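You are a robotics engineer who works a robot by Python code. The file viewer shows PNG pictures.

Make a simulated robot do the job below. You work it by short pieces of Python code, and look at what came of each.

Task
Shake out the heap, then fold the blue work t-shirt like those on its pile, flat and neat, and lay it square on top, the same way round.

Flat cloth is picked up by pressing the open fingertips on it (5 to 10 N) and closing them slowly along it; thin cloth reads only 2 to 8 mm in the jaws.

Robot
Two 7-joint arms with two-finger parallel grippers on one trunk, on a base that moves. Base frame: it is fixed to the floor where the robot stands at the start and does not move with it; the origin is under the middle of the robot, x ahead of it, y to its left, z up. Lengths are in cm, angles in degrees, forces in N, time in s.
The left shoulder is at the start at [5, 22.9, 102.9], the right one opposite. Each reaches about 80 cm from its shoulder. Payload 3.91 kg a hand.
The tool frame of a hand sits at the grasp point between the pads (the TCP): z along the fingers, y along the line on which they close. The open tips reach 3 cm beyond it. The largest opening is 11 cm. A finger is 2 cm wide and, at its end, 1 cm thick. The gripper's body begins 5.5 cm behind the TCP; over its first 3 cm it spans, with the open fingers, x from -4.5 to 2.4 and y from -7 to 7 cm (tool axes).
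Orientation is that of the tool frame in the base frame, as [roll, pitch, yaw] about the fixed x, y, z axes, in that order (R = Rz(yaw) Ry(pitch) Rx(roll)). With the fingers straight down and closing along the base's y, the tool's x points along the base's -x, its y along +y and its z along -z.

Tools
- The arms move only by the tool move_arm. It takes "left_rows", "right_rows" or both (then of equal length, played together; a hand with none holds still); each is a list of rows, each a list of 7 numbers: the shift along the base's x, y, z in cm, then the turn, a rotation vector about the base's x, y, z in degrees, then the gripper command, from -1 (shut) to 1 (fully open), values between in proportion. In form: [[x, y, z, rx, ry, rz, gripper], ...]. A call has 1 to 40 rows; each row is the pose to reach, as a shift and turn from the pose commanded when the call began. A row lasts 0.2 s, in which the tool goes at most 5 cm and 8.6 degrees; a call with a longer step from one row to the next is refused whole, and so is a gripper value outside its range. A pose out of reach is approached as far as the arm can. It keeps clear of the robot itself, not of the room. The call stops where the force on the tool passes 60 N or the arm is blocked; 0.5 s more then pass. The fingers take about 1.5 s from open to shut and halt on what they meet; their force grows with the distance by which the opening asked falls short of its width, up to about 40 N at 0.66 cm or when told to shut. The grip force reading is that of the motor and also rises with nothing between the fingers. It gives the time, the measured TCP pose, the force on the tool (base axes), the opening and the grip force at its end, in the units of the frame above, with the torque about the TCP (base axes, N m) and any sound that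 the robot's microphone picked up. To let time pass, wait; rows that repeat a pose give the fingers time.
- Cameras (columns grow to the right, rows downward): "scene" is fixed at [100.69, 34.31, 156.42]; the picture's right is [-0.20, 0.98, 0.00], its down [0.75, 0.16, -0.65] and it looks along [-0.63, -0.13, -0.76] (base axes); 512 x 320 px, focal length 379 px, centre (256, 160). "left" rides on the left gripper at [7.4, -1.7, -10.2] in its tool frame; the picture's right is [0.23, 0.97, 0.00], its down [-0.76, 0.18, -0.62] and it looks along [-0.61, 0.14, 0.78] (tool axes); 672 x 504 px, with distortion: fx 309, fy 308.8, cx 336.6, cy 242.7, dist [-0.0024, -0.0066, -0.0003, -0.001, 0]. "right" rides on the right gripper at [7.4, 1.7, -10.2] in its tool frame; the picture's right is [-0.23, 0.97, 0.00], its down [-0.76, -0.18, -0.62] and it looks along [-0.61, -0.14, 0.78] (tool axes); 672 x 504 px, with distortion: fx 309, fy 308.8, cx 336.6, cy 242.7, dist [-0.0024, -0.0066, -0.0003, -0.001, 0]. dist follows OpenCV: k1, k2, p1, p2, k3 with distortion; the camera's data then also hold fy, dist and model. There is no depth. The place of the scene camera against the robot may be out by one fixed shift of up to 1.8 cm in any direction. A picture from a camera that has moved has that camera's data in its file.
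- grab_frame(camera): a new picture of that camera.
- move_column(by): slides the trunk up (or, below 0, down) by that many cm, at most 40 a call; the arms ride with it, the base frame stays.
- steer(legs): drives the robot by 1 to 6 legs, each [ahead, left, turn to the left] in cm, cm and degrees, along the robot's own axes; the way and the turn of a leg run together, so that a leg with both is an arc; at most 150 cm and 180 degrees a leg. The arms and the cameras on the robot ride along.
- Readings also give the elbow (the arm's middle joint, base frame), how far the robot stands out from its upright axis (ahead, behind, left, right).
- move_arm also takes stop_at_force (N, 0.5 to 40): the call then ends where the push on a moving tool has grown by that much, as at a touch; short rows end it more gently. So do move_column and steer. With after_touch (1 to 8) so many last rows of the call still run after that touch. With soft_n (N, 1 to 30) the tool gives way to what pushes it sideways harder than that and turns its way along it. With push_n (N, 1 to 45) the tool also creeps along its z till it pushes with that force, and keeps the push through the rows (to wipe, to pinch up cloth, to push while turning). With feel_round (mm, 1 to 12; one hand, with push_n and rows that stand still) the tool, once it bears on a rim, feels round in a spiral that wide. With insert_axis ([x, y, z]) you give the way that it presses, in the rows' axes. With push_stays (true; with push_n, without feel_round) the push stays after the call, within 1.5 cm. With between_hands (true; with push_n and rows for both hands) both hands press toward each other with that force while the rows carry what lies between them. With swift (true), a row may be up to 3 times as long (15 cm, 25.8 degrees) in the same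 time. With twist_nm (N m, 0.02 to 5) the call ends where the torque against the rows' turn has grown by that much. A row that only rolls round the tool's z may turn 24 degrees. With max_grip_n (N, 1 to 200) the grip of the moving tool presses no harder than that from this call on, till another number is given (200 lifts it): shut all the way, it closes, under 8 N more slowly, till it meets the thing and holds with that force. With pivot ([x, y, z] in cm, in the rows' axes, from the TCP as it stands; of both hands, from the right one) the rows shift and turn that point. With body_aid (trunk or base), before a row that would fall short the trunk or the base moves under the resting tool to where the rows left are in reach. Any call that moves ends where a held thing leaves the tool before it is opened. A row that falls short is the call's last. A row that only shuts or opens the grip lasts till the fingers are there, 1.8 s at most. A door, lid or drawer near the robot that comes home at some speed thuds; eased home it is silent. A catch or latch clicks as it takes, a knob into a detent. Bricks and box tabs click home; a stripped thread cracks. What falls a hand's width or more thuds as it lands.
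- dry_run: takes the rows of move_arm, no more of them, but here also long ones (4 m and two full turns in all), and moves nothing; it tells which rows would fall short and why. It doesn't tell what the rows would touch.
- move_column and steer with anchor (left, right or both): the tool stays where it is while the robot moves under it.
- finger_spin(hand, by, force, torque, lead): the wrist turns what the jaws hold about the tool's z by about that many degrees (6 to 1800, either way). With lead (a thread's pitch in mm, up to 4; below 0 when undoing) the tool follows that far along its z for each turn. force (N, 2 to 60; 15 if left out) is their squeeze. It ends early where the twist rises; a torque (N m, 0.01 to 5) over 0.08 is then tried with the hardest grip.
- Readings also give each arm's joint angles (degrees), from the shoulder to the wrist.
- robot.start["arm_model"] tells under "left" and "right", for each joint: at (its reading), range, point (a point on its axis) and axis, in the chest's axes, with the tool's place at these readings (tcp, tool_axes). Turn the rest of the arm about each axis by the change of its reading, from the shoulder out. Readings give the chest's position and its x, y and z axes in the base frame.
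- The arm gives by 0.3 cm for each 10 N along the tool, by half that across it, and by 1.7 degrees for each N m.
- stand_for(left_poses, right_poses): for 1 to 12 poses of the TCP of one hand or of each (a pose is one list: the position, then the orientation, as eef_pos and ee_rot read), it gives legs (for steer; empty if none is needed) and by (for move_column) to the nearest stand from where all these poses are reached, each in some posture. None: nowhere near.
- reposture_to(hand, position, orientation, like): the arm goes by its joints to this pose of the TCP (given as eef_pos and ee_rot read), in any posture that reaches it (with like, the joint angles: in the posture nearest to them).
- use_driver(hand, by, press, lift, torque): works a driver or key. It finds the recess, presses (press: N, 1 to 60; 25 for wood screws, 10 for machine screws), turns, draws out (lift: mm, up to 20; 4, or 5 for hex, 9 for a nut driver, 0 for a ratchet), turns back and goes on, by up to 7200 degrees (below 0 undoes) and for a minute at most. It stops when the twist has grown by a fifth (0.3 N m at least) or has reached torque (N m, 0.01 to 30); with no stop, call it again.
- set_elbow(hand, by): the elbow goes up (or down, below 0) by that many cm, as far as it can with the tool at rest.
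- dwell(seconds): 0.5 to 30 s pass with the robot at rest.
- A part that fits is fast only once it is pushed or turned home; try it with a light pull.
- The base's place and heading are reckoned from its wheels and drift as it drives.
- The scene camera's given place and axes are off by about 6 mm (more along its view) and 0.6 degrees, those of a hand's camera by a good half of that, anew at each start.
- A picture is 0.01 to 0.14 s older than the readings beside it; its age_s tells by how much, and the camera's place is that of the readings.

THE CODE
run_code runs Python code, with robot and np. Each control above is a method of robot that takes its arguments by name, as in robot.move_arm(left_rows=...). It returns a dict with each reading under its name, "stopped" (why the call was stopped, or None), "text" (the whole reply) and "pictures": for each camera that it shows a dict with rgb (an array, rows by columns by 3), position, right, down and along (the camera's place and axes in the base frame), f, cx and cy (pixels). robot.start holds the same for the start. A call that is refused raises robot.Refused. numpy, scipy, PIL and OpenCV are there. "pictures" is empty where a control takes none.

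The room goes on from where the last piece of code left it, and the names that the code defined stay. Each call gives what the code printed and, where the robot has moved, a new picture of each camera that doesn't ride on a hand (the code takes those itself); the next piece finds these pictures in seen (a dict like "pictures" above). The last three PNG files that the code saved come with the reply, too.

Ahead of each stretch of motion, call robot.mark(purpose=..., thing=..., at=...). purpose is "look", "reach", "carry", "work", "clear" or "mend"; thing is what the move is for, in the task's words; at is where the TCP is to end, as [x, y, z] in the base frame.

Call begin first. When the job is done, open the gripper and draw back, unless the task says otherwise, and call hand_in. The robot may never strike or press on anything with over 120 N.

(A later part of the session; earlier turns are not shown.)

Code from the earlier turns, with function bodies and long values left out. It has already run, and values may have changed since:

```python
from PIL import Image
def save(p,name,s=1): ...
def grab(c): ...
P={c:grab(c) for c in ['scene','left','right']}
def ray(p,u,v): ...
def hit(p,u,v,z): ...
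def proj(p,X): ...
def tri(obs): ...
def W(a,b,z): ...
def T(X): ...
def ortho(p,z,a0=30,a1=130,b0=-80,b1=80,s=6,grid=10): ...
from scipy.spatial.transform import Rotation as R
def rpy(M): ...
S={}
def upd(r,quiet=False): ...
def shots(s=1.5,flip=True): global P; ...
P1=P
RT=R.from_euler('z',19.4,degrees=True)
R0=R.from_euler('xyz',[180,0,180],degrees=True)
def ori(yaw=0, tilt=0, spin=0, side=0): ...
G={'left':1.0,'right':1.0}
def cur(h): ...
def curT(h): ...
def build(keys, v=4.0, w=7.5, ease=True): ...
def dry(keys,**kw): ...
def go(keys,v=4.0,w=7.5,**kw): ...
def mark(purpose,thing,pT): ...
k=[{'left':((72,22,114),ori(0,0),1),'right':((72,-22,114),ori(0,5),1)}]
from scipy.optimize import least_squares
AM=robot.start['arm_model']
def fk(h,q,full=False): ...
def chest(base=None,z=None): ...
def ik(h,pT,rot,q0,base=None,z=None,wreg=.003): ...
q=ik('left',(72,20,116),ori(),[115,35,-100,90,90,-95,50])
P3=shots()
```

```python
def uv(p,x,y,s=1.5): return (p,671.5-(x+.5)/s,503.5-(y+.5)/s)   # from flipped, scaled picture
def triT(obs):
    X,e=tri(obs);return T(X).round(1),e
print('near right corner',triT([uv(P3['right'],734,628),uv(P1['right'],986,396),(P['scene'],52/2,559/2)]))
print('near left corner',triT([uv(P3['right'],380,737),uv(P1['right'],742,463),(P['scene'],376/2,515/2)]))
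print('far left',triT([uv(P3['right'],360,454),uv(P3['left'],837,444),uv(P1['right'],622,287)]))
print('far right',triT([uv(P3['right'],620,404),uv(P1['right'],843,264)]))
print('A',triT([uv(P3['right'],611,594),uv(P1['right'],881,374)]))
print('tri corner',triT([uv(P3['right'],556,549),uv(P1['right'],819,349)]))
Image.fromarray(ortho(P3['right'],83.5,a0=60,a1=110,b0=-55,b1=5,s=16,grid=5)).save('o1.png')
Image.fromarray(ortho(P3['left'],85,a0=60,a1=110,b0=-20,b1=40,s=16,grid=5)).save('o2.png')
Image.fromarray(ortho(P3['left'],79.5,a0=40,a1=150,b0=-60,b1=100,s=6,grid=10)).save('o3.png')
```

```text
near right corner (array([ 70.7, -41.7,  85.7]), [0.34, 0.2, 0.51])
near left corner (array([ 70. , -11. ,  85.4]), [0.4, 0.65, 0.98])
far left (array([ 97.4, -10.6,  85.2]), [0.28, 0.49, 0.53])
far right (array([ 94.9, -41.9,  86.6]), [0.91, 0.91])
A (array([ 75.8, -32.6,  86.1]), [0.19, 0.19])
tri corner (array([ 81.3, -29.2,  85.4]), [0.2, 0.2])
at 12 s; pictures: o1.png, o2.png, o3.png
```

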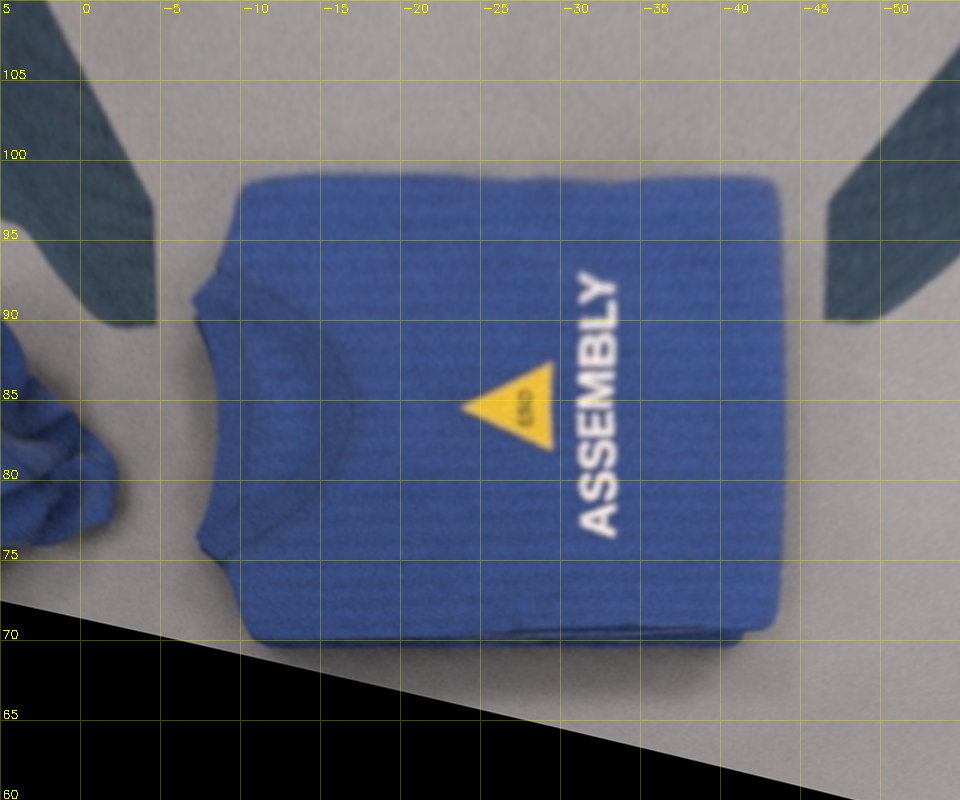

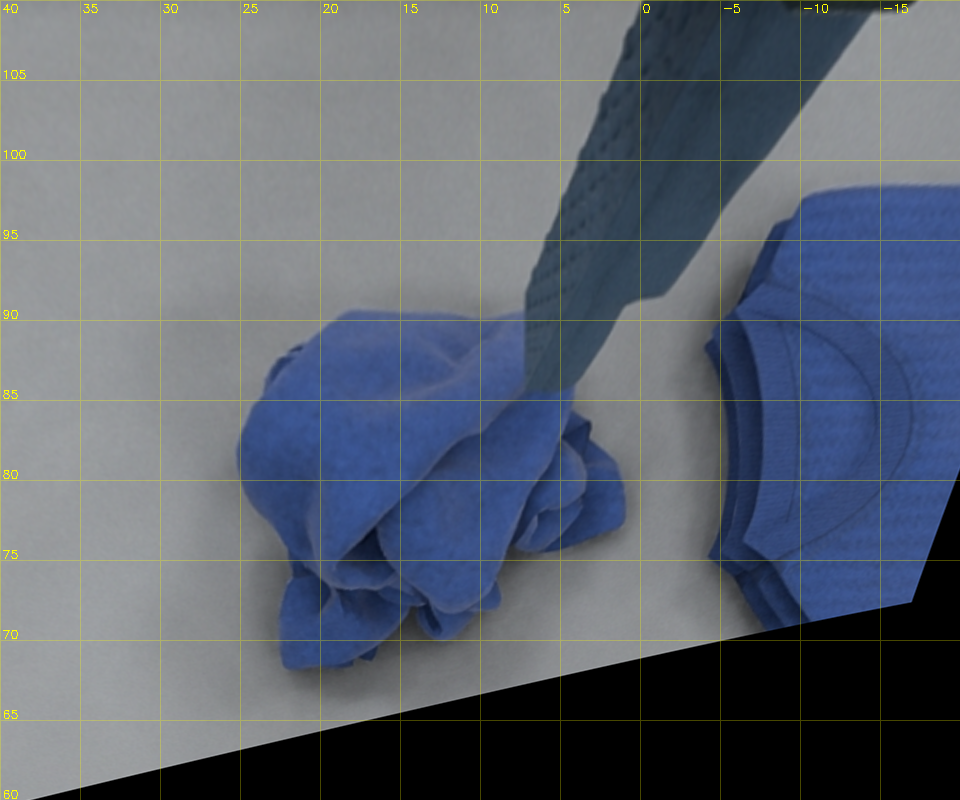

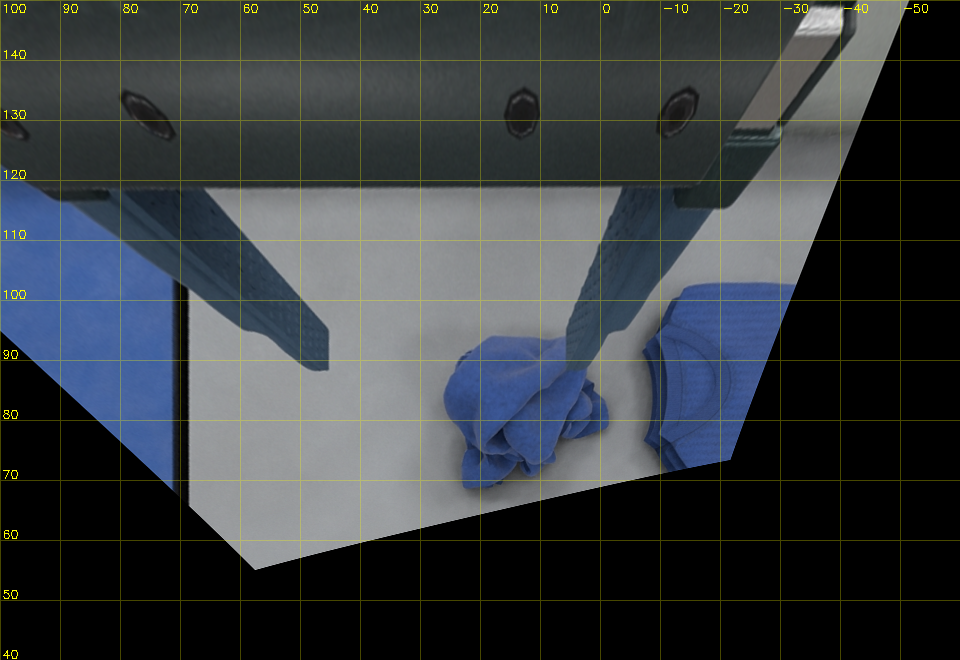

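```python
def crop(p,x0,y0,x1,y1,name,s=1.5,out=1000,gain=True,flip=True):
    im=p['rgb'][::-1,::-1] if flip else p['rgb']
    c=im[int(y0/s):int(y1/s),int(x0/s):int(x1/s)].astype(np.float32)
    if gain:
        g=c[...,2]*.5+c[...,1]*.35+c[...,0]*.15
        m=(c[...,2]-c[...,0])>25
        lo,hi=np.percentile(g[m],[1,99.5]) if m.sum()>50 else (0,255)
        c=np.clip((c-lo*.6)/(hi*1.25-lo*.6),0,1)*255
    k=out/max(c.shape[:2])
    Image.fromarray(c.astype(np.uint8)).resize((int(c.shape[1]*k),int(c.shape[0]*k)),Image.LANCZOS).save(name)
    return k/s
crop(P3['left'],440,430,760,720,'c1.png')
crop(P1['right'],330,320,620,590,'c2.png')
crop(P3['scene'],230,225,390,320,'c3.png',s=1,flip=False)
```

```text
at 12 s; pictures: c1.png, c2.png, c3.png
```

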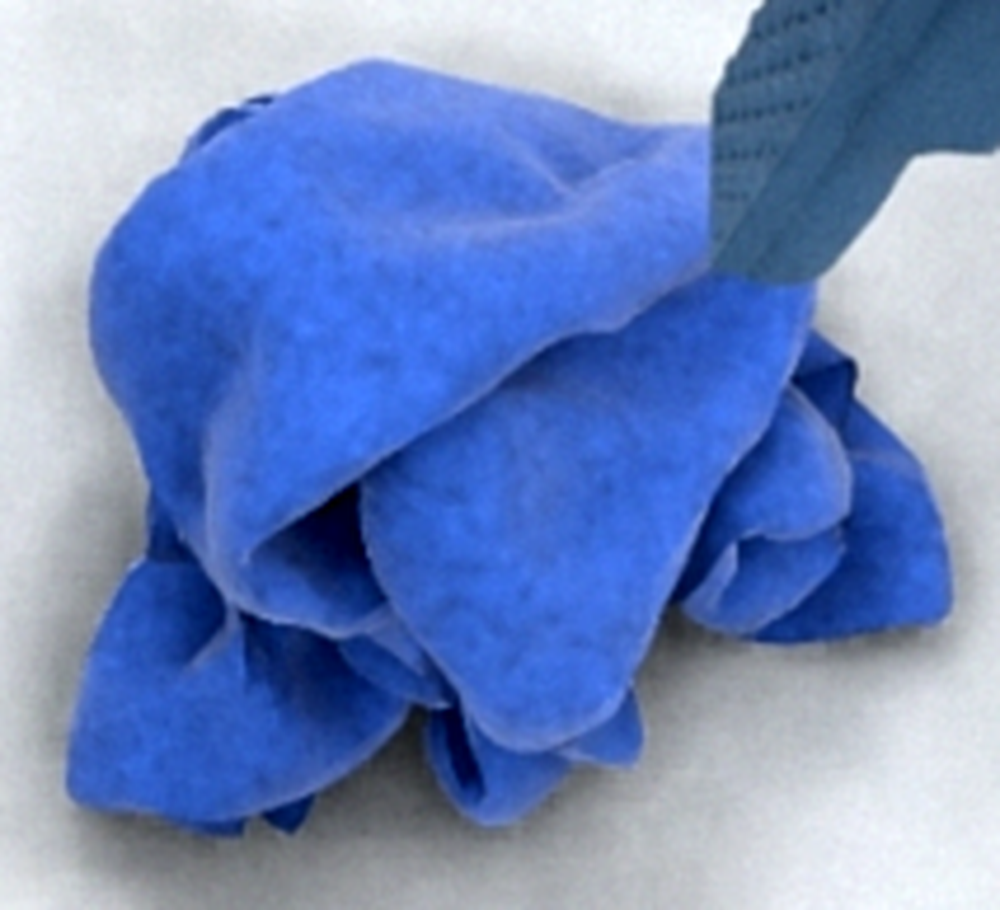

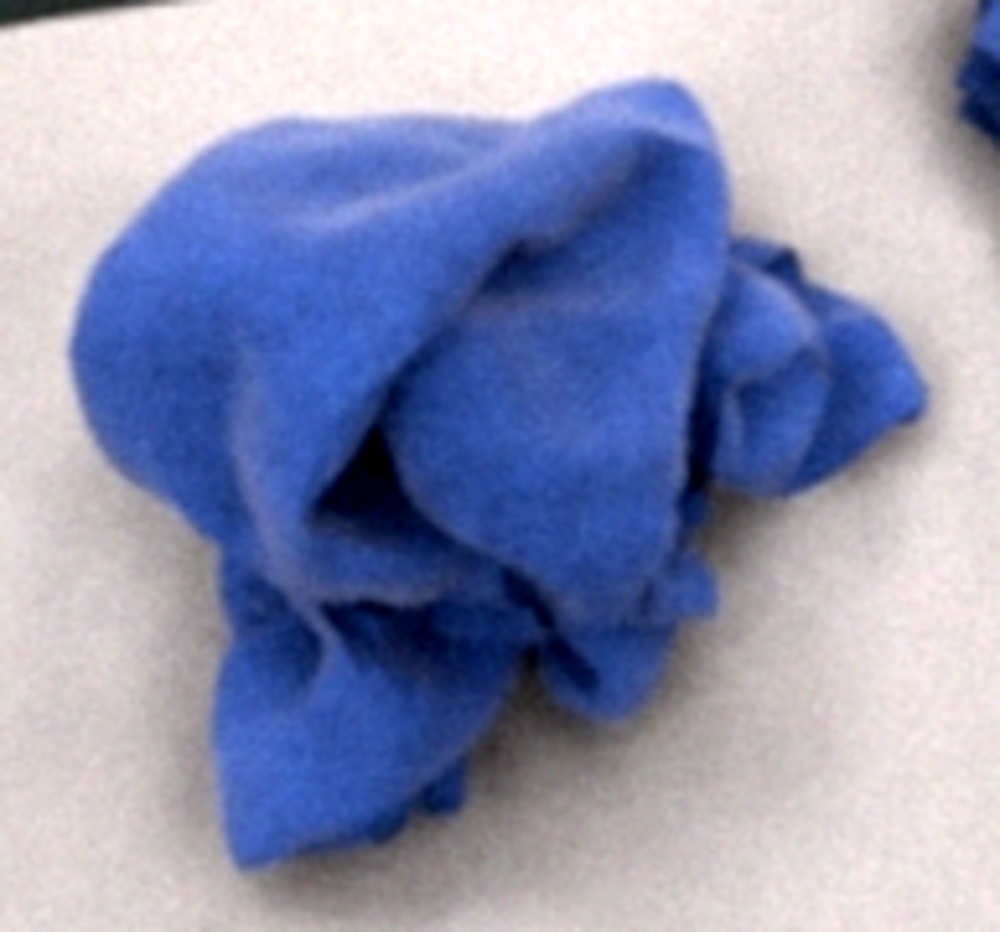

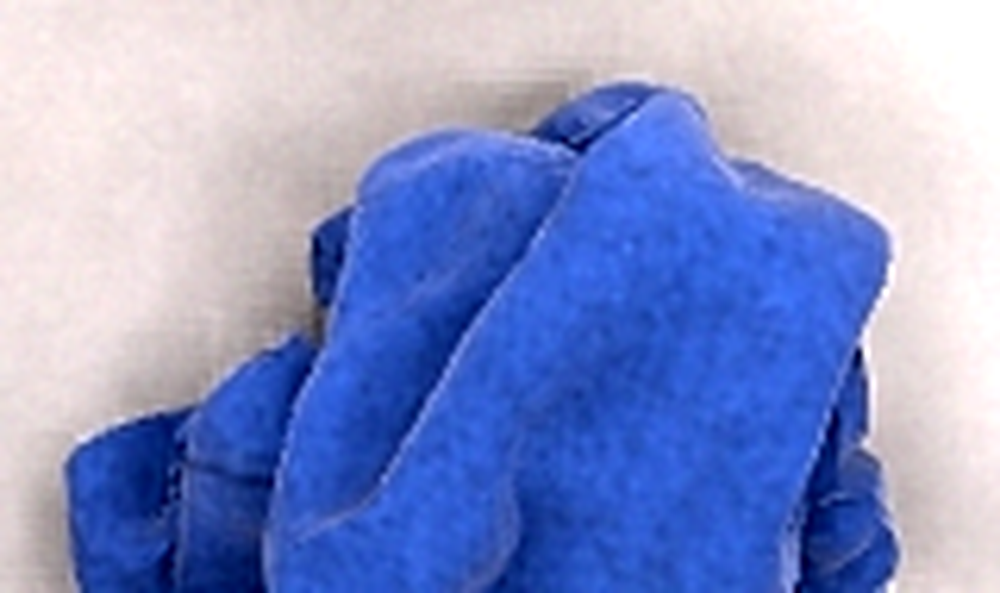

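```python
c1=lambda x,y:uv(P3['left'],440+x/3.125,429+y/3.125)
c2=lambda x,y:uv(P1['right'],330+x/3.45,319.5+y/3.45)
c3=lambda x,y:(P3['scene'],230+x/6.25,225+y/6.25)
print(triT([c1(255,555),c2(318,515)]))
print(triT([c1(600,330),c2(520,245),c3(380,500)]))
print(triT([c1(70,795),c2(243,862)]))
print(triT([c1(950,615),c2(925,405),c3(68,470)]))
print(triT([c1(520,750),c2(620,630)]))
print(triT([c1(220,570),c2(285,575),c3(670,90)]))
for pT,tl in(((62,22,150),60),((62,22,165),90),((62,22,175),100),((58,22,180),110)):
    for z in(118,128): print(pT,tl,z,ik('left',pT,ori(0,tl),S['left_joint angles'],z=z))
```

```text
(array([73. , 18.4, 92. ]), [0.3, 0.3])
(array([83. , 10. , 86.4]), [0.76, 1.43, 1.52])
(array([68.4, 22. , 83.7]), [0.22, 0.22])
(array([78.6, -0.7, 81.1]), [0.16, 0.29, 0.36])
(array([71.8, 11.3, 84.7]), [0.22, 0.22])
(array([72.8, 19.4, 90. ]), [0.13, 0.16, 0.06])
(62, 22, 150) 60 118 (array([ 153.,   28.,  -80.,   91.,   93., -102.,   63.]), 0.0, 0.0, array([ 44.,  47., 143.]))
(62, 22, 150) 60 128 (array([ 144.,   35.,  -78.,  113.,   89., -100.,   78.]), 0.0, 0.0, array([ 46.,  50., 150.]))
(62, 22, 165) 90 118 (array([162.,  24., -84.,  78.,  74., -85.,  54.]), 0.0, 0.0, array([ 40.,  45., 146.]))
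(62, 22, 165) 90 128 (array([153.,  33., -79., 104.,  67., -91.,  69.]), 0.0, 0.0, array([ 43.,  49., 152.]))
(62, 22, 175) 100 118 (array([168.,  13., -91.,  53.,  76., -72.,  42.]), 0.0, 0.0, array([ 38.,  39., 148.]))
(62, 22, 175) 100 128 (array([159.,  27., -83.,  87.,  63., -82.,  60.]), 0.0, 0.0, array([ 41.,  47., 155.]))
(58, 22, 180) 110 118 (array([169.,  11., -86.,  47.,  68., -68.,  39.]), 0.0, 0.0, array([ 37.,  38., 148.]))
(58, 22, 180) 110 128 (array([164.,  26., -83.,  84.,  58., -78.,  59.]), 0.0, 0.0, array([ 39.,  46., 156.]))
at 12 s; pictures: none, as the robot has not moved
```

```python
mark('reach','heap (blue work t-shirt)',(76.5,18,90))
go([{'left':((76.5,18,97),ori(0,0),0.7)},{'left':((76.5,18,90),None,0.7),'v':2.5}])
Pa=grab('left');save(Pa,'c1.png',1)
go([{'left':(None,None,-1)}])
shots();
```

```text
t 14.5 stopped None
  left T [76.5 17.9 90. ] rpy [179.9, 0.0, -160.4] F [0.1, 0.3, 0.5] gap 9.29 gf 0.1 J [89.8, 18.8, -106.2, 80.4, 92.5, -74.0, 61.8]
  right T [ 72. -22. 120.] rpy [179.9, 3.1, -160.6] F [-0.2, -0.1, 0.1] gap 11.02 gf 0.0 J [137.7, 52.8, -119.3, 88.0, -64.8, 98.9, -150.1]
  base [25.9 11.6] 19.1 chest z 117.9
t 17.2 stopped None
  left T [76.5 18.  90. ] rpy [179.7, 0.1, -160.4] F [0.0, -0.4, 0.3] gap 0.97 gf 39.9 J [89.8, 18.9, -106.2, 80.5, 92.3, -74.1, 62.0]
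  right T [ 72. -22. 120.] rpy [179.9, 3.1, -160.6] F [-0.2, 0.0, 0.2] gap 11.02 gf 0.1 J [137.7, 52.8, -119.3, 88.0, -64.8, 98.9, -150.1]
  base [25.9 11.6] 19.1 chest z 117.9
at 17 s; pictures: scene, c1.png, l.png, r.png
```

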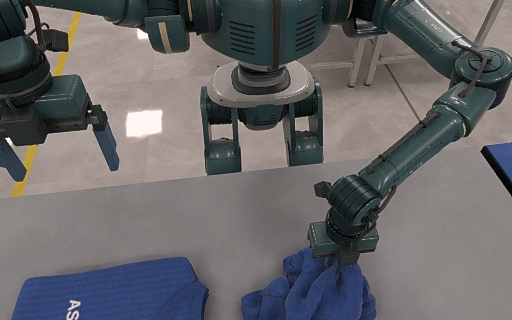

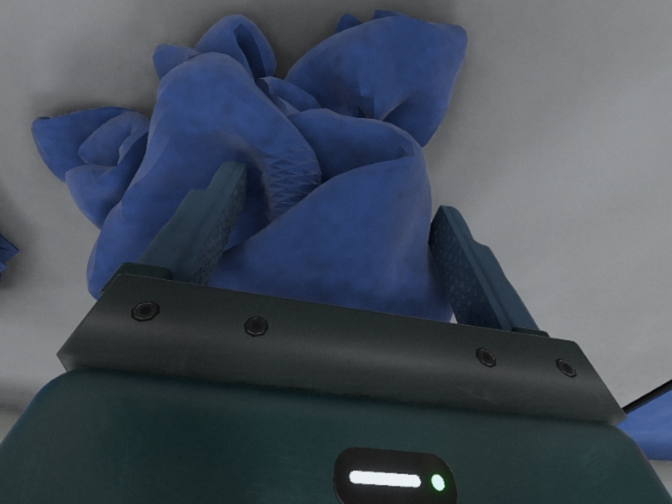

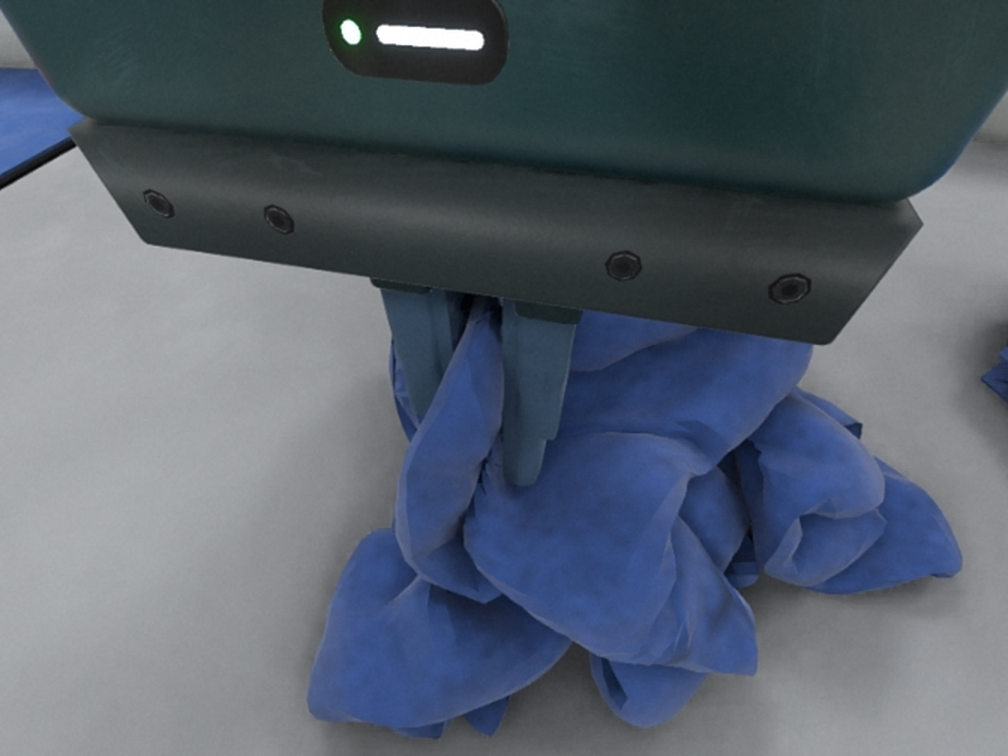

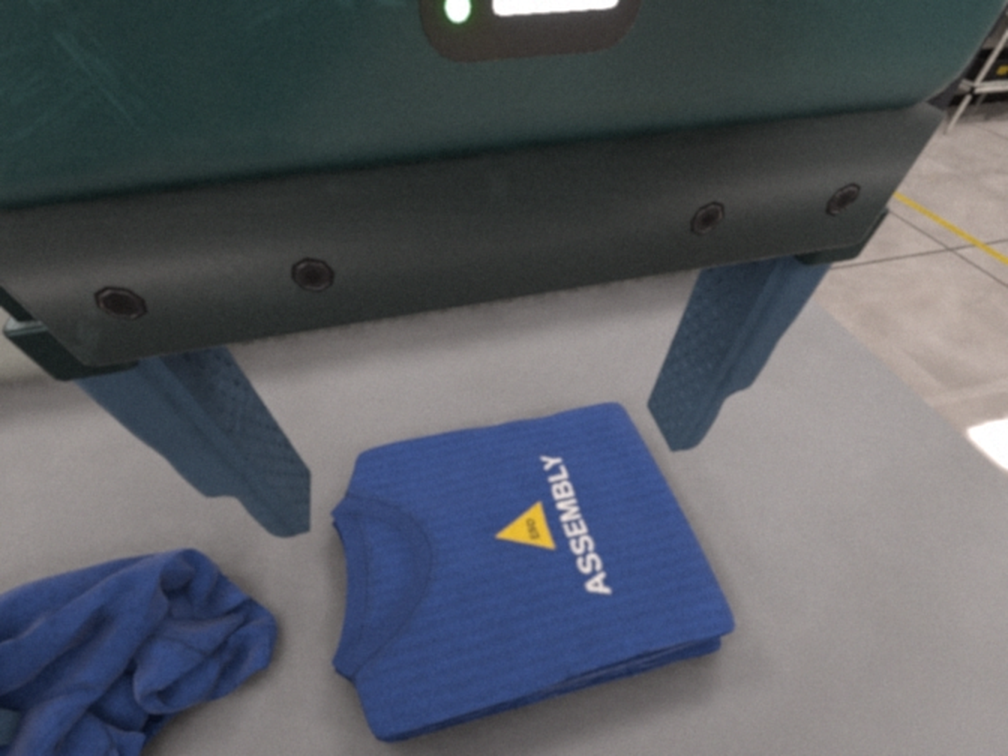

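```python
k=[{'left':((72,22,112),ori(0,15),-1),'right':((68,-22,116),ori(20,20),1)},
   {'left':((66,24,140),ori(0,50),-1),'right':((61,-20,110),ori(55,50),1)},
   {'left':((64,24,160),ori(0,80),-1),'right':((57,-18,106),ori(75,62),1)}]
dry(k)
print(ik('right',(57,-18,106),ori(75,62),S['right_joint angles']))
```

```text
DRY: right hand would fall short: row 9, 10, 11, 12, 13, 14, 15, 16, 17, 18, 19, 20 (row 9: joint 7 at its end (1 is at the shoulder); short by 0.6 cm and 3.0 degrees; another posture of the arm reaches the last pose; with body_aid the robot looks for a place from which the rows are in reach)
(array([  25.,   32.,   34.,  143.,  -65.,  114., -171.]), 12.1, 14.5, array([ 43., -29.,  95.]))
at 17 s; pictures: scene
```

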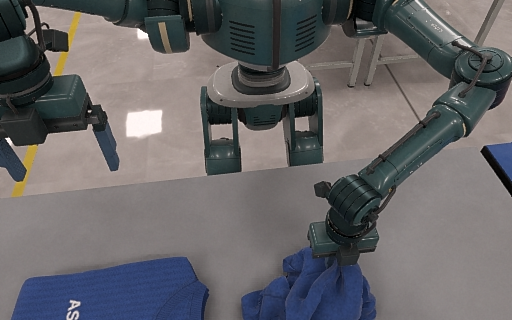

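```python
k=[{'left':((72,22,112),ori(0,15),-1)},
   {'left':((66,24,140),ori(0,50),-1)},
   {'left':((64,24,160),ori(0,80),-1)}]
mark('work','heap (blue work t-shirt): lift and shake out',(64,24,160))
go(k)
shots();
for pT,o in(((57,-18,106),ori(75,62)),((60,-12,106),ori(65,62))):
  for q0 in([50,40,-50,100,40,-40,30],[60,50,-60,110,90,-40,0]):
    print(ik('right',pT,o,q0))
```

```text
t 21.7 stopped None
  left T [ 64.   24.  160.1] rpy [179.6, 79.7, -161.1] F [0.7, 0.0, -2.4] gap 0.94 gf 39.1 J [156.4, 27.5, -80.7, 81.5, 77.7, -91.5, 52.9]
  right T [ 72. -22. 120.] rpy [179.9, 3.1, -160.6] F [0.3, 0.1, 0.0] gap 11.02 gf 0.0 J [137.6, 52.8, -119.3, 88.1, -64.8, 98.8, -150.0]
  base [25.9 11.6] 19.1 chest z 117.95
(array([ 81., 106., -89., 125., 149., -57., -80.]), 0.0, 0.0, array([ 24., -42., 119.]))
(array([ 79., 106., -87., 125., 150., -57., -81.]), 0.0, 0.0, array([ 24., -42., 119.]))
(array([ 72., 100., -81., 134., 138., -35., -61.]), 0.0, 0.0, array([ 27., -42., 119.]))
(array([ -6.,  44.,  25., 134., 101., -80., -33.]), 0.0, 0.0, array([ 30., -34.,  96.]))
at 22 s; pictures: scene, l.png, r.png
```

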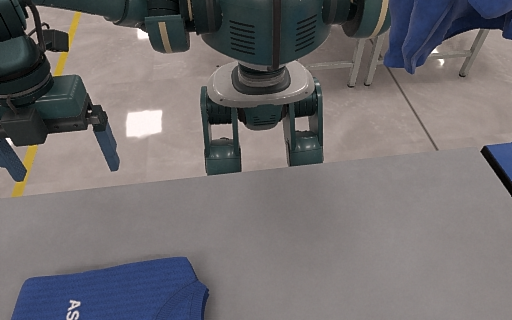

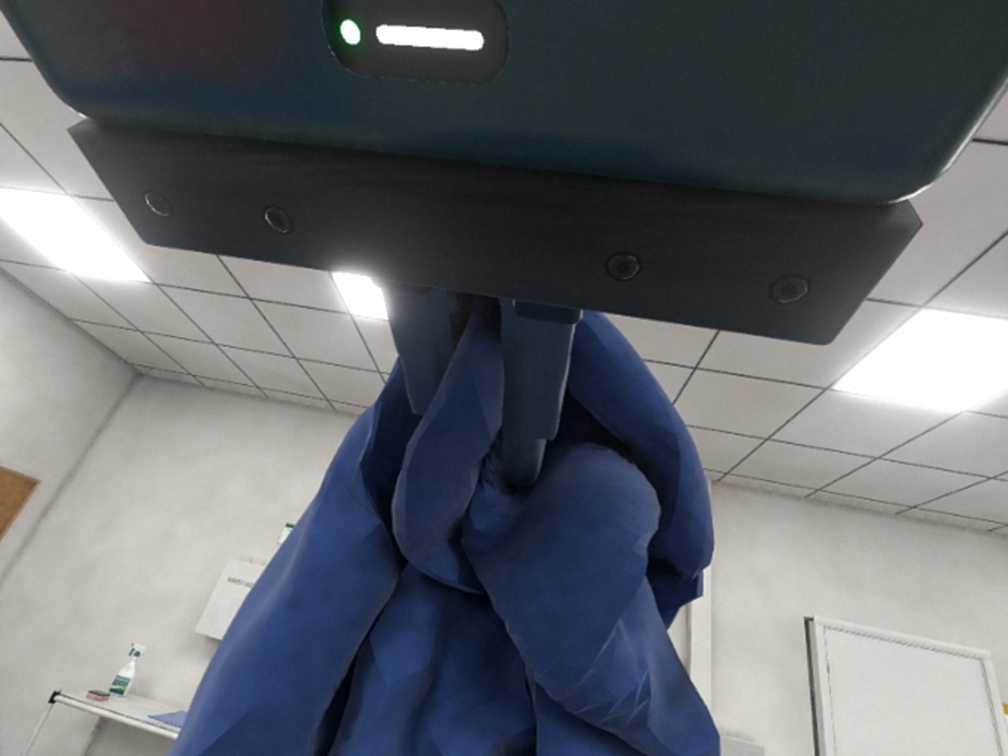

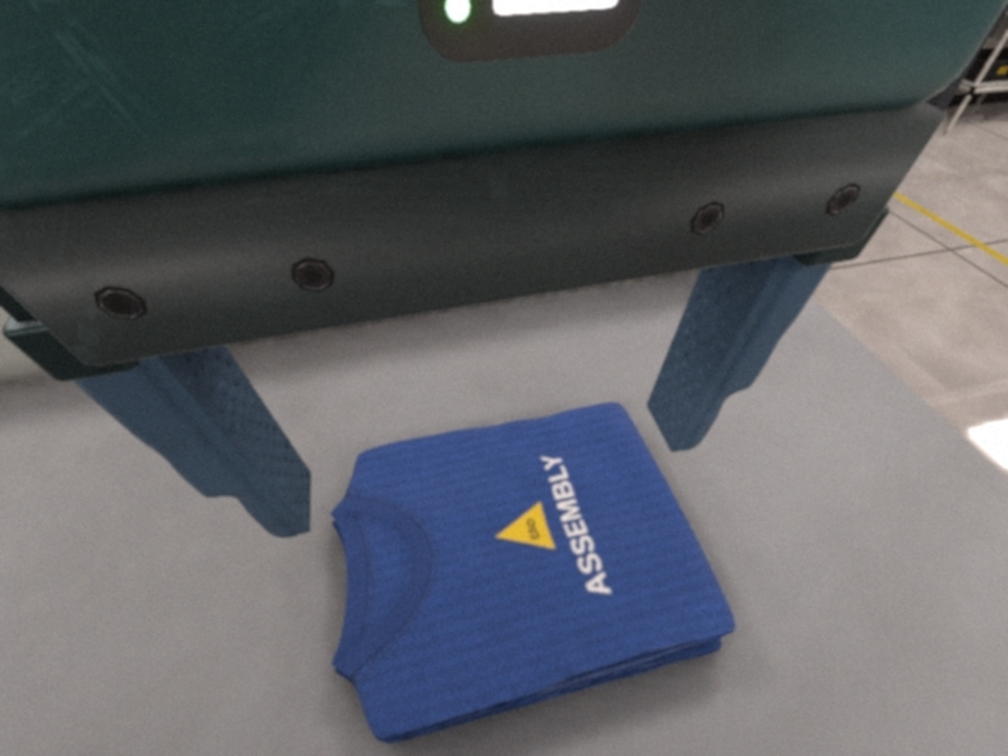

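```python
o=ori(0,75)
k=[{'left':((63,22,146),o,-1)},{'left':((63,22,146),o,-1)},{'left':((63,21,159),o,-1)},{'left':((62,20,145),o,-1)},{'left':((62,20,145),o,-1)},{'left':((62,19,158),o,-1)},{'left':((61,18,144),o,-1)},{'left':((61,18,144),o,-1)},{'left':((61,18,156),o,-1)},{'left':((60,18,142),ori(0,70),-1)},{'left':((60,18,138),ori(0,65),-1)}]
mark('work','heap (blue work t-shirt): shake out',(60,18,138))
go(k,v=14.8,w=20,swift=True)
shots();crop(P['scene'],256,0,512,200,'c1.png',s=1,flip=False,gain=False)
```

```text
t 24.8 stopped None
  left T [ 61.2  18.1 145.2] rpy [179.3, 75.3, -161.2] F [0.7, 0.0, -2.3] gap 0.94 gf 39.0 J [152.5, 28.5, -82.0, 111.0, 80.1, -96.2, 81.1]
  right T [ 72. -22. 120.] rpy [179.9, 3.0, -160.6] F [0.0, 0.0, 0.1] gap 11.02 gf 0.0 J [137.6, 52.8, -119.3, 88.0, -64.8, 98.8, -150.1]
  base [25.9 11.6] 19.1 chest z 117.94
at 25 s; pictures: scene, l.png, r.png, c1.png
```

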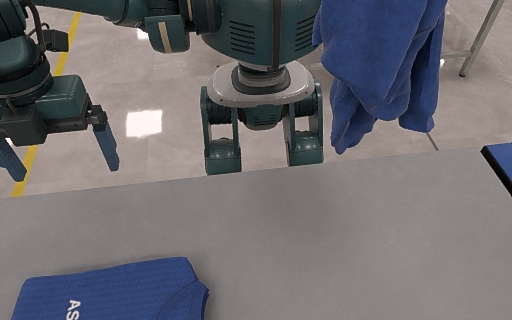

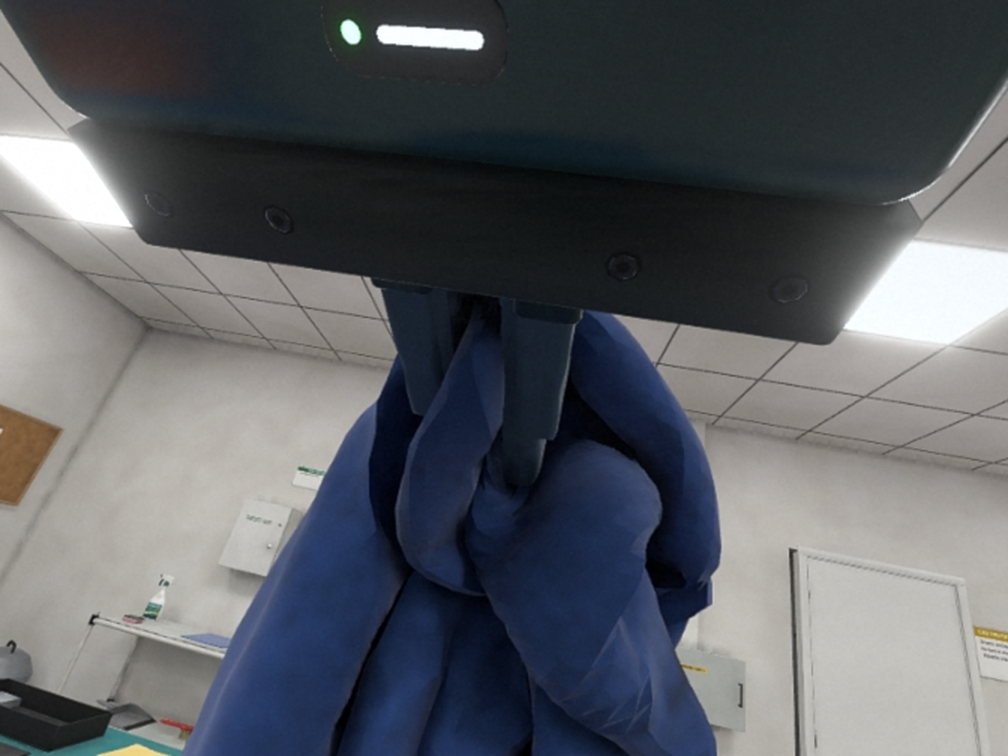

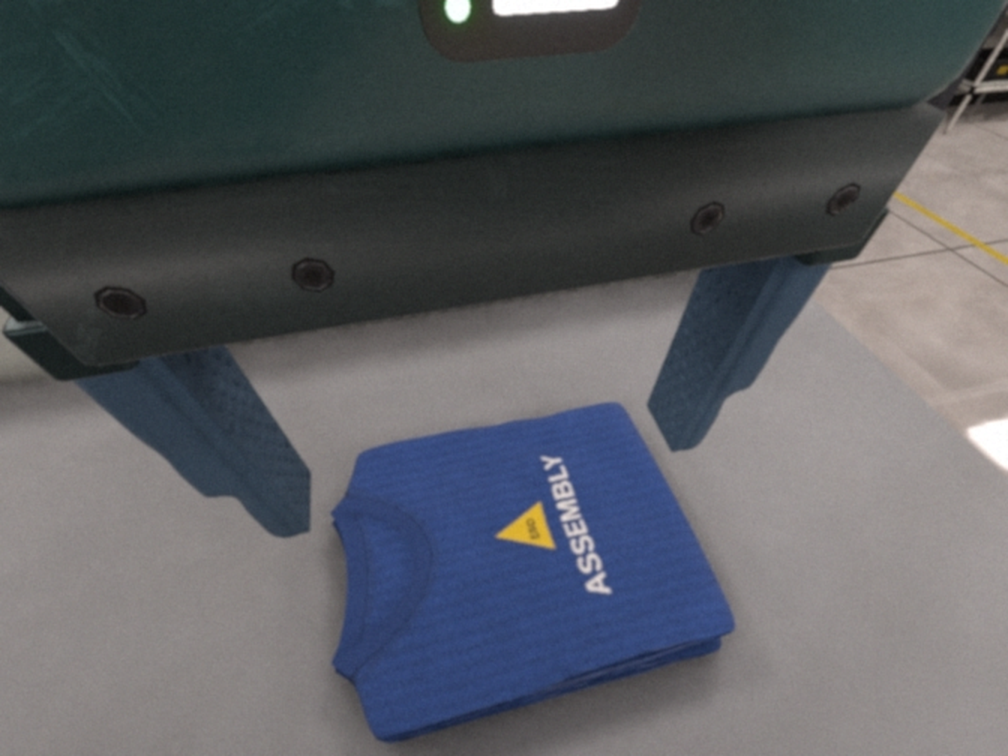

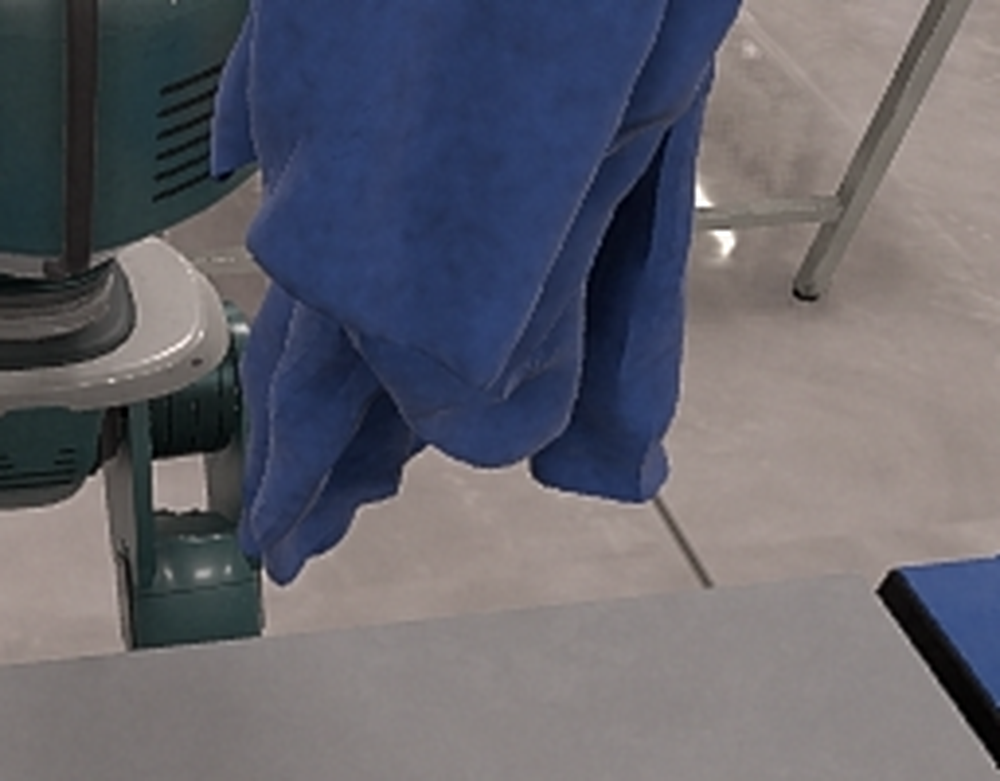

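```python
def upd(r,quiet=False):
    global LAST;LAST=r
    S.update({k:v for k,v in r.items() if k not in('pictures','text')})
    if not quiet:
        print('t',S['time_s'],'stopped',r.get('stopped'))
        for h in('left','right'):
            print(' ',h,'T',T(S[h+'_eef_pos']).round(1),'rpy',S[h+'_ee_rot'],'F',S[h+'_wrist_force'],'gap',S[h+'_finger_gap'],'gf',S[h+'_grasp_force'],'J',S[h+'_joint angles'])
        x,y,hd=S['robot x, y, heading'];print('  base',T([x,y,0]).round(1)[:2],hd,'chest z',S['chest position'][2])
        std=set(robot.start.keys())
        for l in r['text'].split('\n'):
            if l.split(':')[0] not in std: print('  >',l)
    return r
def hitA(p,u,v,a):
    d=T(ray(p,u,v));o=T(p['position']);return (o+d*(a-o[0])/d[0]).round(1)
for a in(52,58,64): print(hitA(P['scene'],338,153,a),hitA(P['scene'],428,132,a))
dry([{'left':((60,18,138),ori(0,65),-1)}])
dry([{'left':((66,22,145),ori(0,65),-1)}])
for pT,o in(((62,-14,108),ori(70,60)),((62,-14,104),ori(80,65)),((60,5,98),ori(70,70))):
  for q0 in([50,60,-60,110,100,-40,-20],[30,50,-30,110,90,-40,0]):
    print(ik('right',pT,o,q0))
```

```text
[52.  25.2 91.2] [52.  45.4 95.3]
[58.  22.3 98.4] [ 58.   40.3 102.1]
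[ 64.   19.4 105.6] [ 64.   35.1 108.8]
DRY: left hand would fall short: row 1, 2 (row 1: the arm would meet the robot's body; short by 3.5 cm and 5.0 degrees; the last pose is in reach with the trunk moved by -5.0 cm; with body_aid the robot looks for a place from which the rows are in reach)
DRY: every row is in reach
(array([ 61.,  97., -64., 126., 142., -46., -64.]), 0.0, 0.0, array([ 29., -42., 120.]))
(array([  2.,  54.,  20., 126., 109., -80., -37.]), 0.0, 0.0, array([ 33., -37., 100.]))
(array([ 51.,  91., -63., 118., 152., -52., -85.]), 0.0, 0.0, array([ 32., -43., 118.]))
(array([ -0.,  51.,  15., 118., 115., -82., -54.]), 0.0, 0.0, array([ 32., -36.,  99.]))
(array([ 31.,  62., -58., 136.,  70., -22., -14.]), 0.0, 0.0, array([ 40., -38., 105.]))
(array([ 16.,  56., -40., 136.,  73., -32., -21.]), 0.0, 0.0, array([ 37., -36., 101.]))
at 28 s; pictures: scene
```

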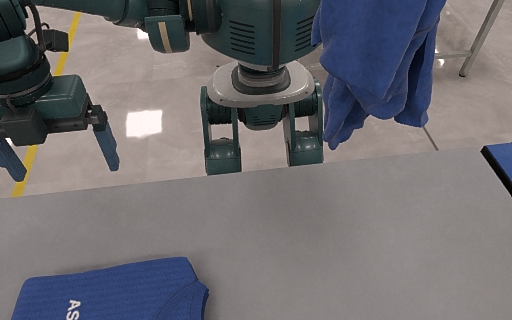

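```python
def repo(h,pT,o,q0):
    q=ik(h,pT,o,q0);print(q)
    return upd(robot.reposture_to(hand=h,position=[float(x) for x in W(*pT)],orientation=[float(x) for x in o.as_euler('xyz',degrees=True)],like=[float(x) for x in q[0]]))
mark('reach','blue work t-shirt: lowest corner',(62,-14,106))
go([{'left':((68,22,149),ori(0,70),-1),'v':2.5}])
repo('right',(62,-14,106),ori(70,62),[35,65,-35,122,115,-45,-45])
shots();crop(P['scene'],256,0,512,200,'c1.png',s=1,flip=False,gain=False);P4=P
```

```text
t 28.9 stopped None
  left T [ 68.  22. 149.] rpy [-179.9, 70.0, -160.6] F [0.7, -0.1, -2.2] gap 0.94 gf 37.9 J [147.5, 30.5, -82.9, 95.7, 79.3, -91.9, 64.4]
  right T [ 72. -22. 120.] rpy [179.9, 3.1, -160.6] F [-0.1, 0.2, 0.3] gap 11.02 gf 0.1 J [137.6, 52.8, -119.3, 88.0, -64.8, 98.8, -150.1]
  base [25.9 11.6] 19.1 chest z 117.94
  > left joints allow a turn about the tool's z of: [230.0, -110.0]
(array([ -8.,  59.,  21., 125., 113., -71., -45.]), 0.0, 0.0, array([ 30., -38., 102.]))
t 34.3 stopped None
  left T [ 67.9  22.  149. ] rpy [-179.8, 70.0, -160.5] F [0.8, -0.3, -2.0] gap 0.94 gf 38.5 J [148.4, 30.6, -83.9, 95.7, 79.9, -91.3, 64.6]
  right T [ 62.1 -13.9 106. ] rpy [-179.9, 61.9, -90.7] F [0.2, 0.2, 0.4] gap 11.02 gf 0.1 J [-10.6, 63.1, 20.8, 125.4, 115.7, -66.5, -46.4]
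  base [25.9 11.6] 19.1 chest z 117.91
at 34 s; pictures: scene, l.png, r.png, c1.png
```

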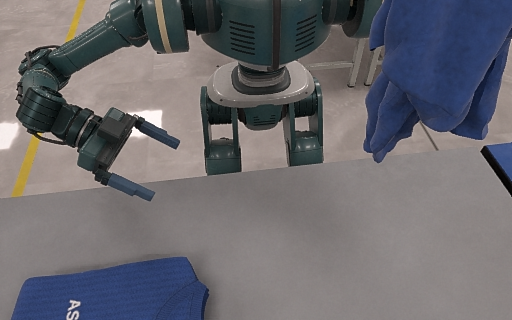

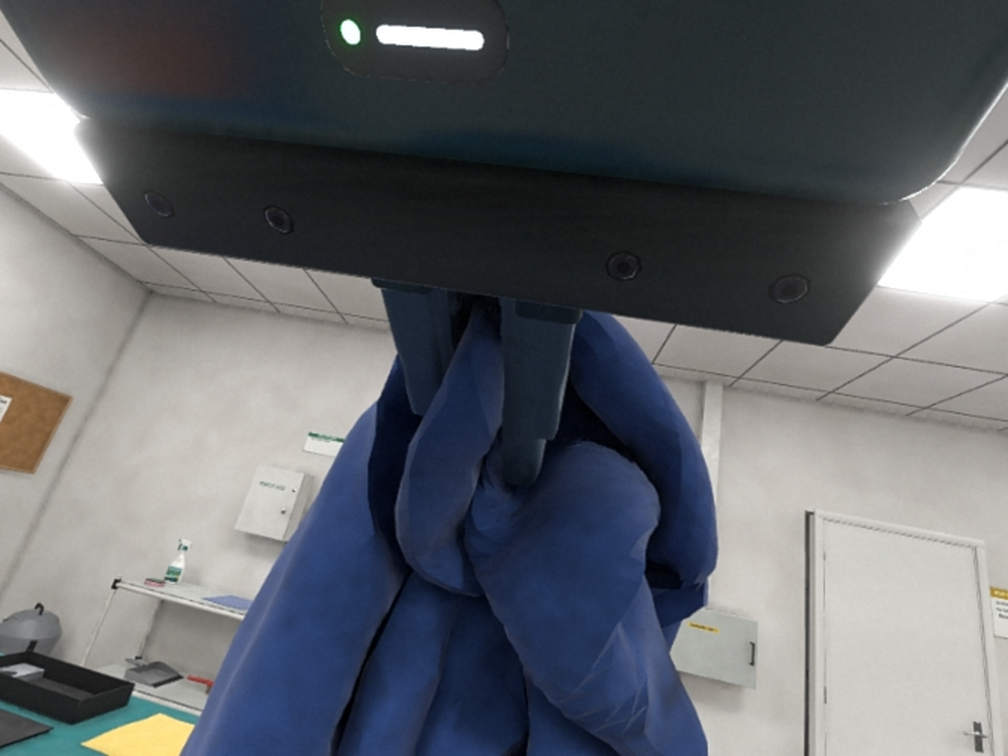

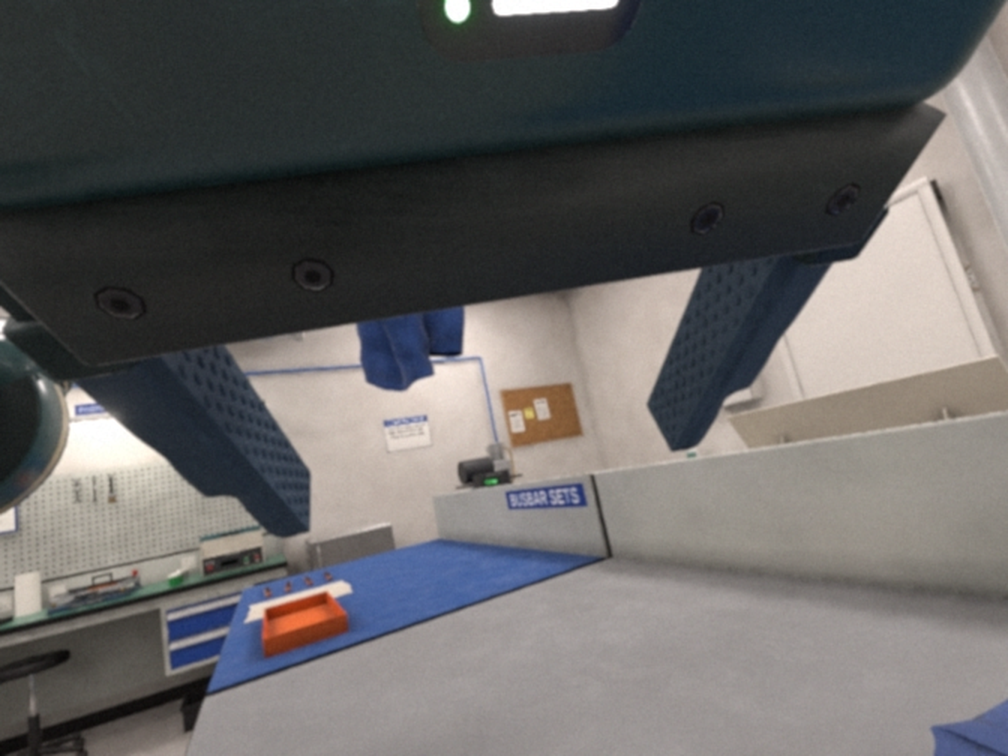

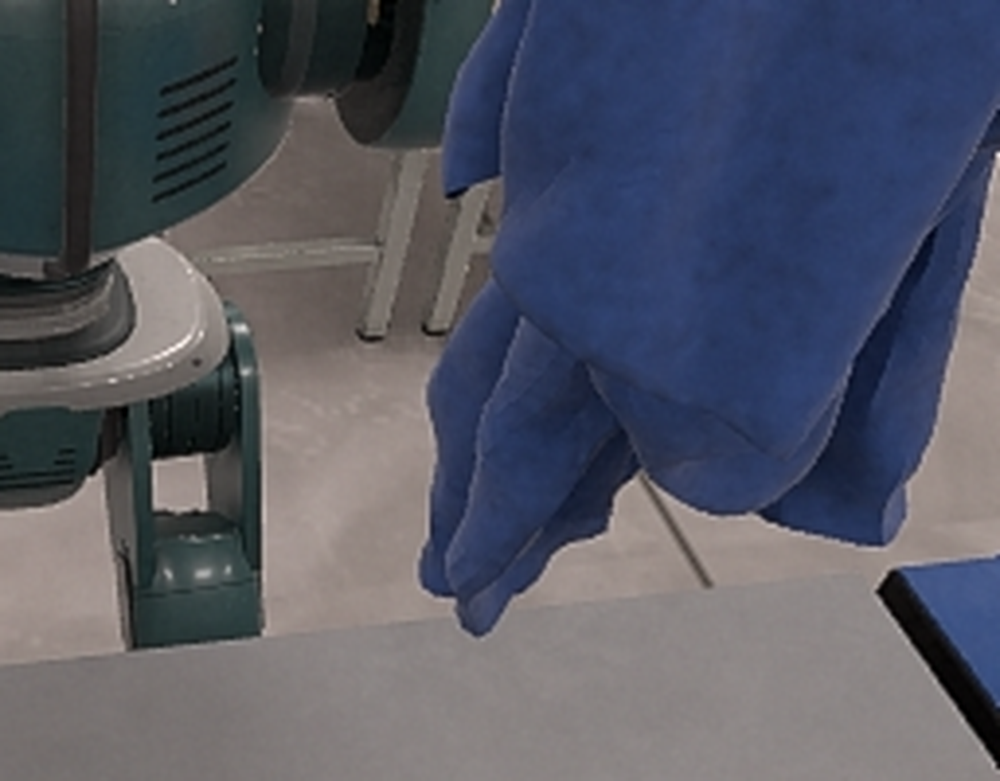

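```python
mark('reach','blue work t-shirt: lowest corner',(64,-10,112))
go([{'left':((68,17,133),ori(0,45),-1),'right':((63,-12,113),ori(72,62),1),'v':2.0,'w':4}])
upd(robot.dwell(seconds=1.0),True)
shots();crop(P['scene'],256,0,512,280,'c1.png',s=1,flip=False,gain=True);P5=P
crop(P['right'],220,270,700,700,'c2.png')
```

```text
t 36.7 stopped None
  left T [ 67.9  16.9 133.1] rpy [-179.8, 45.1, -160.4] F [0.5, 0.0, -2.0] gap 0.94 gf 38.8 J [137.6, 25.7, -86.6, 103.6, 93.1, -94.0, 78.4]
  right T [ 63. -12. 113.] rpy [179.9, 62.0, -88.4] F [0.4, -0.3, 0.4] gap 11.02 gf 0.1 J [8.9, 74.4, 8.6, 124.1, 125.2, -63.6, -40.4]
  base [25.9 11.6] 19.1 chest z 117.84
  > left joints allow a turn about the tool's z of: [250.0, -90.0]
  > right joints allow a turn about the tool's z of: [220.0, -140.0]
at 38 s; pictures: scene, r.png, c1.png, c2.png
```

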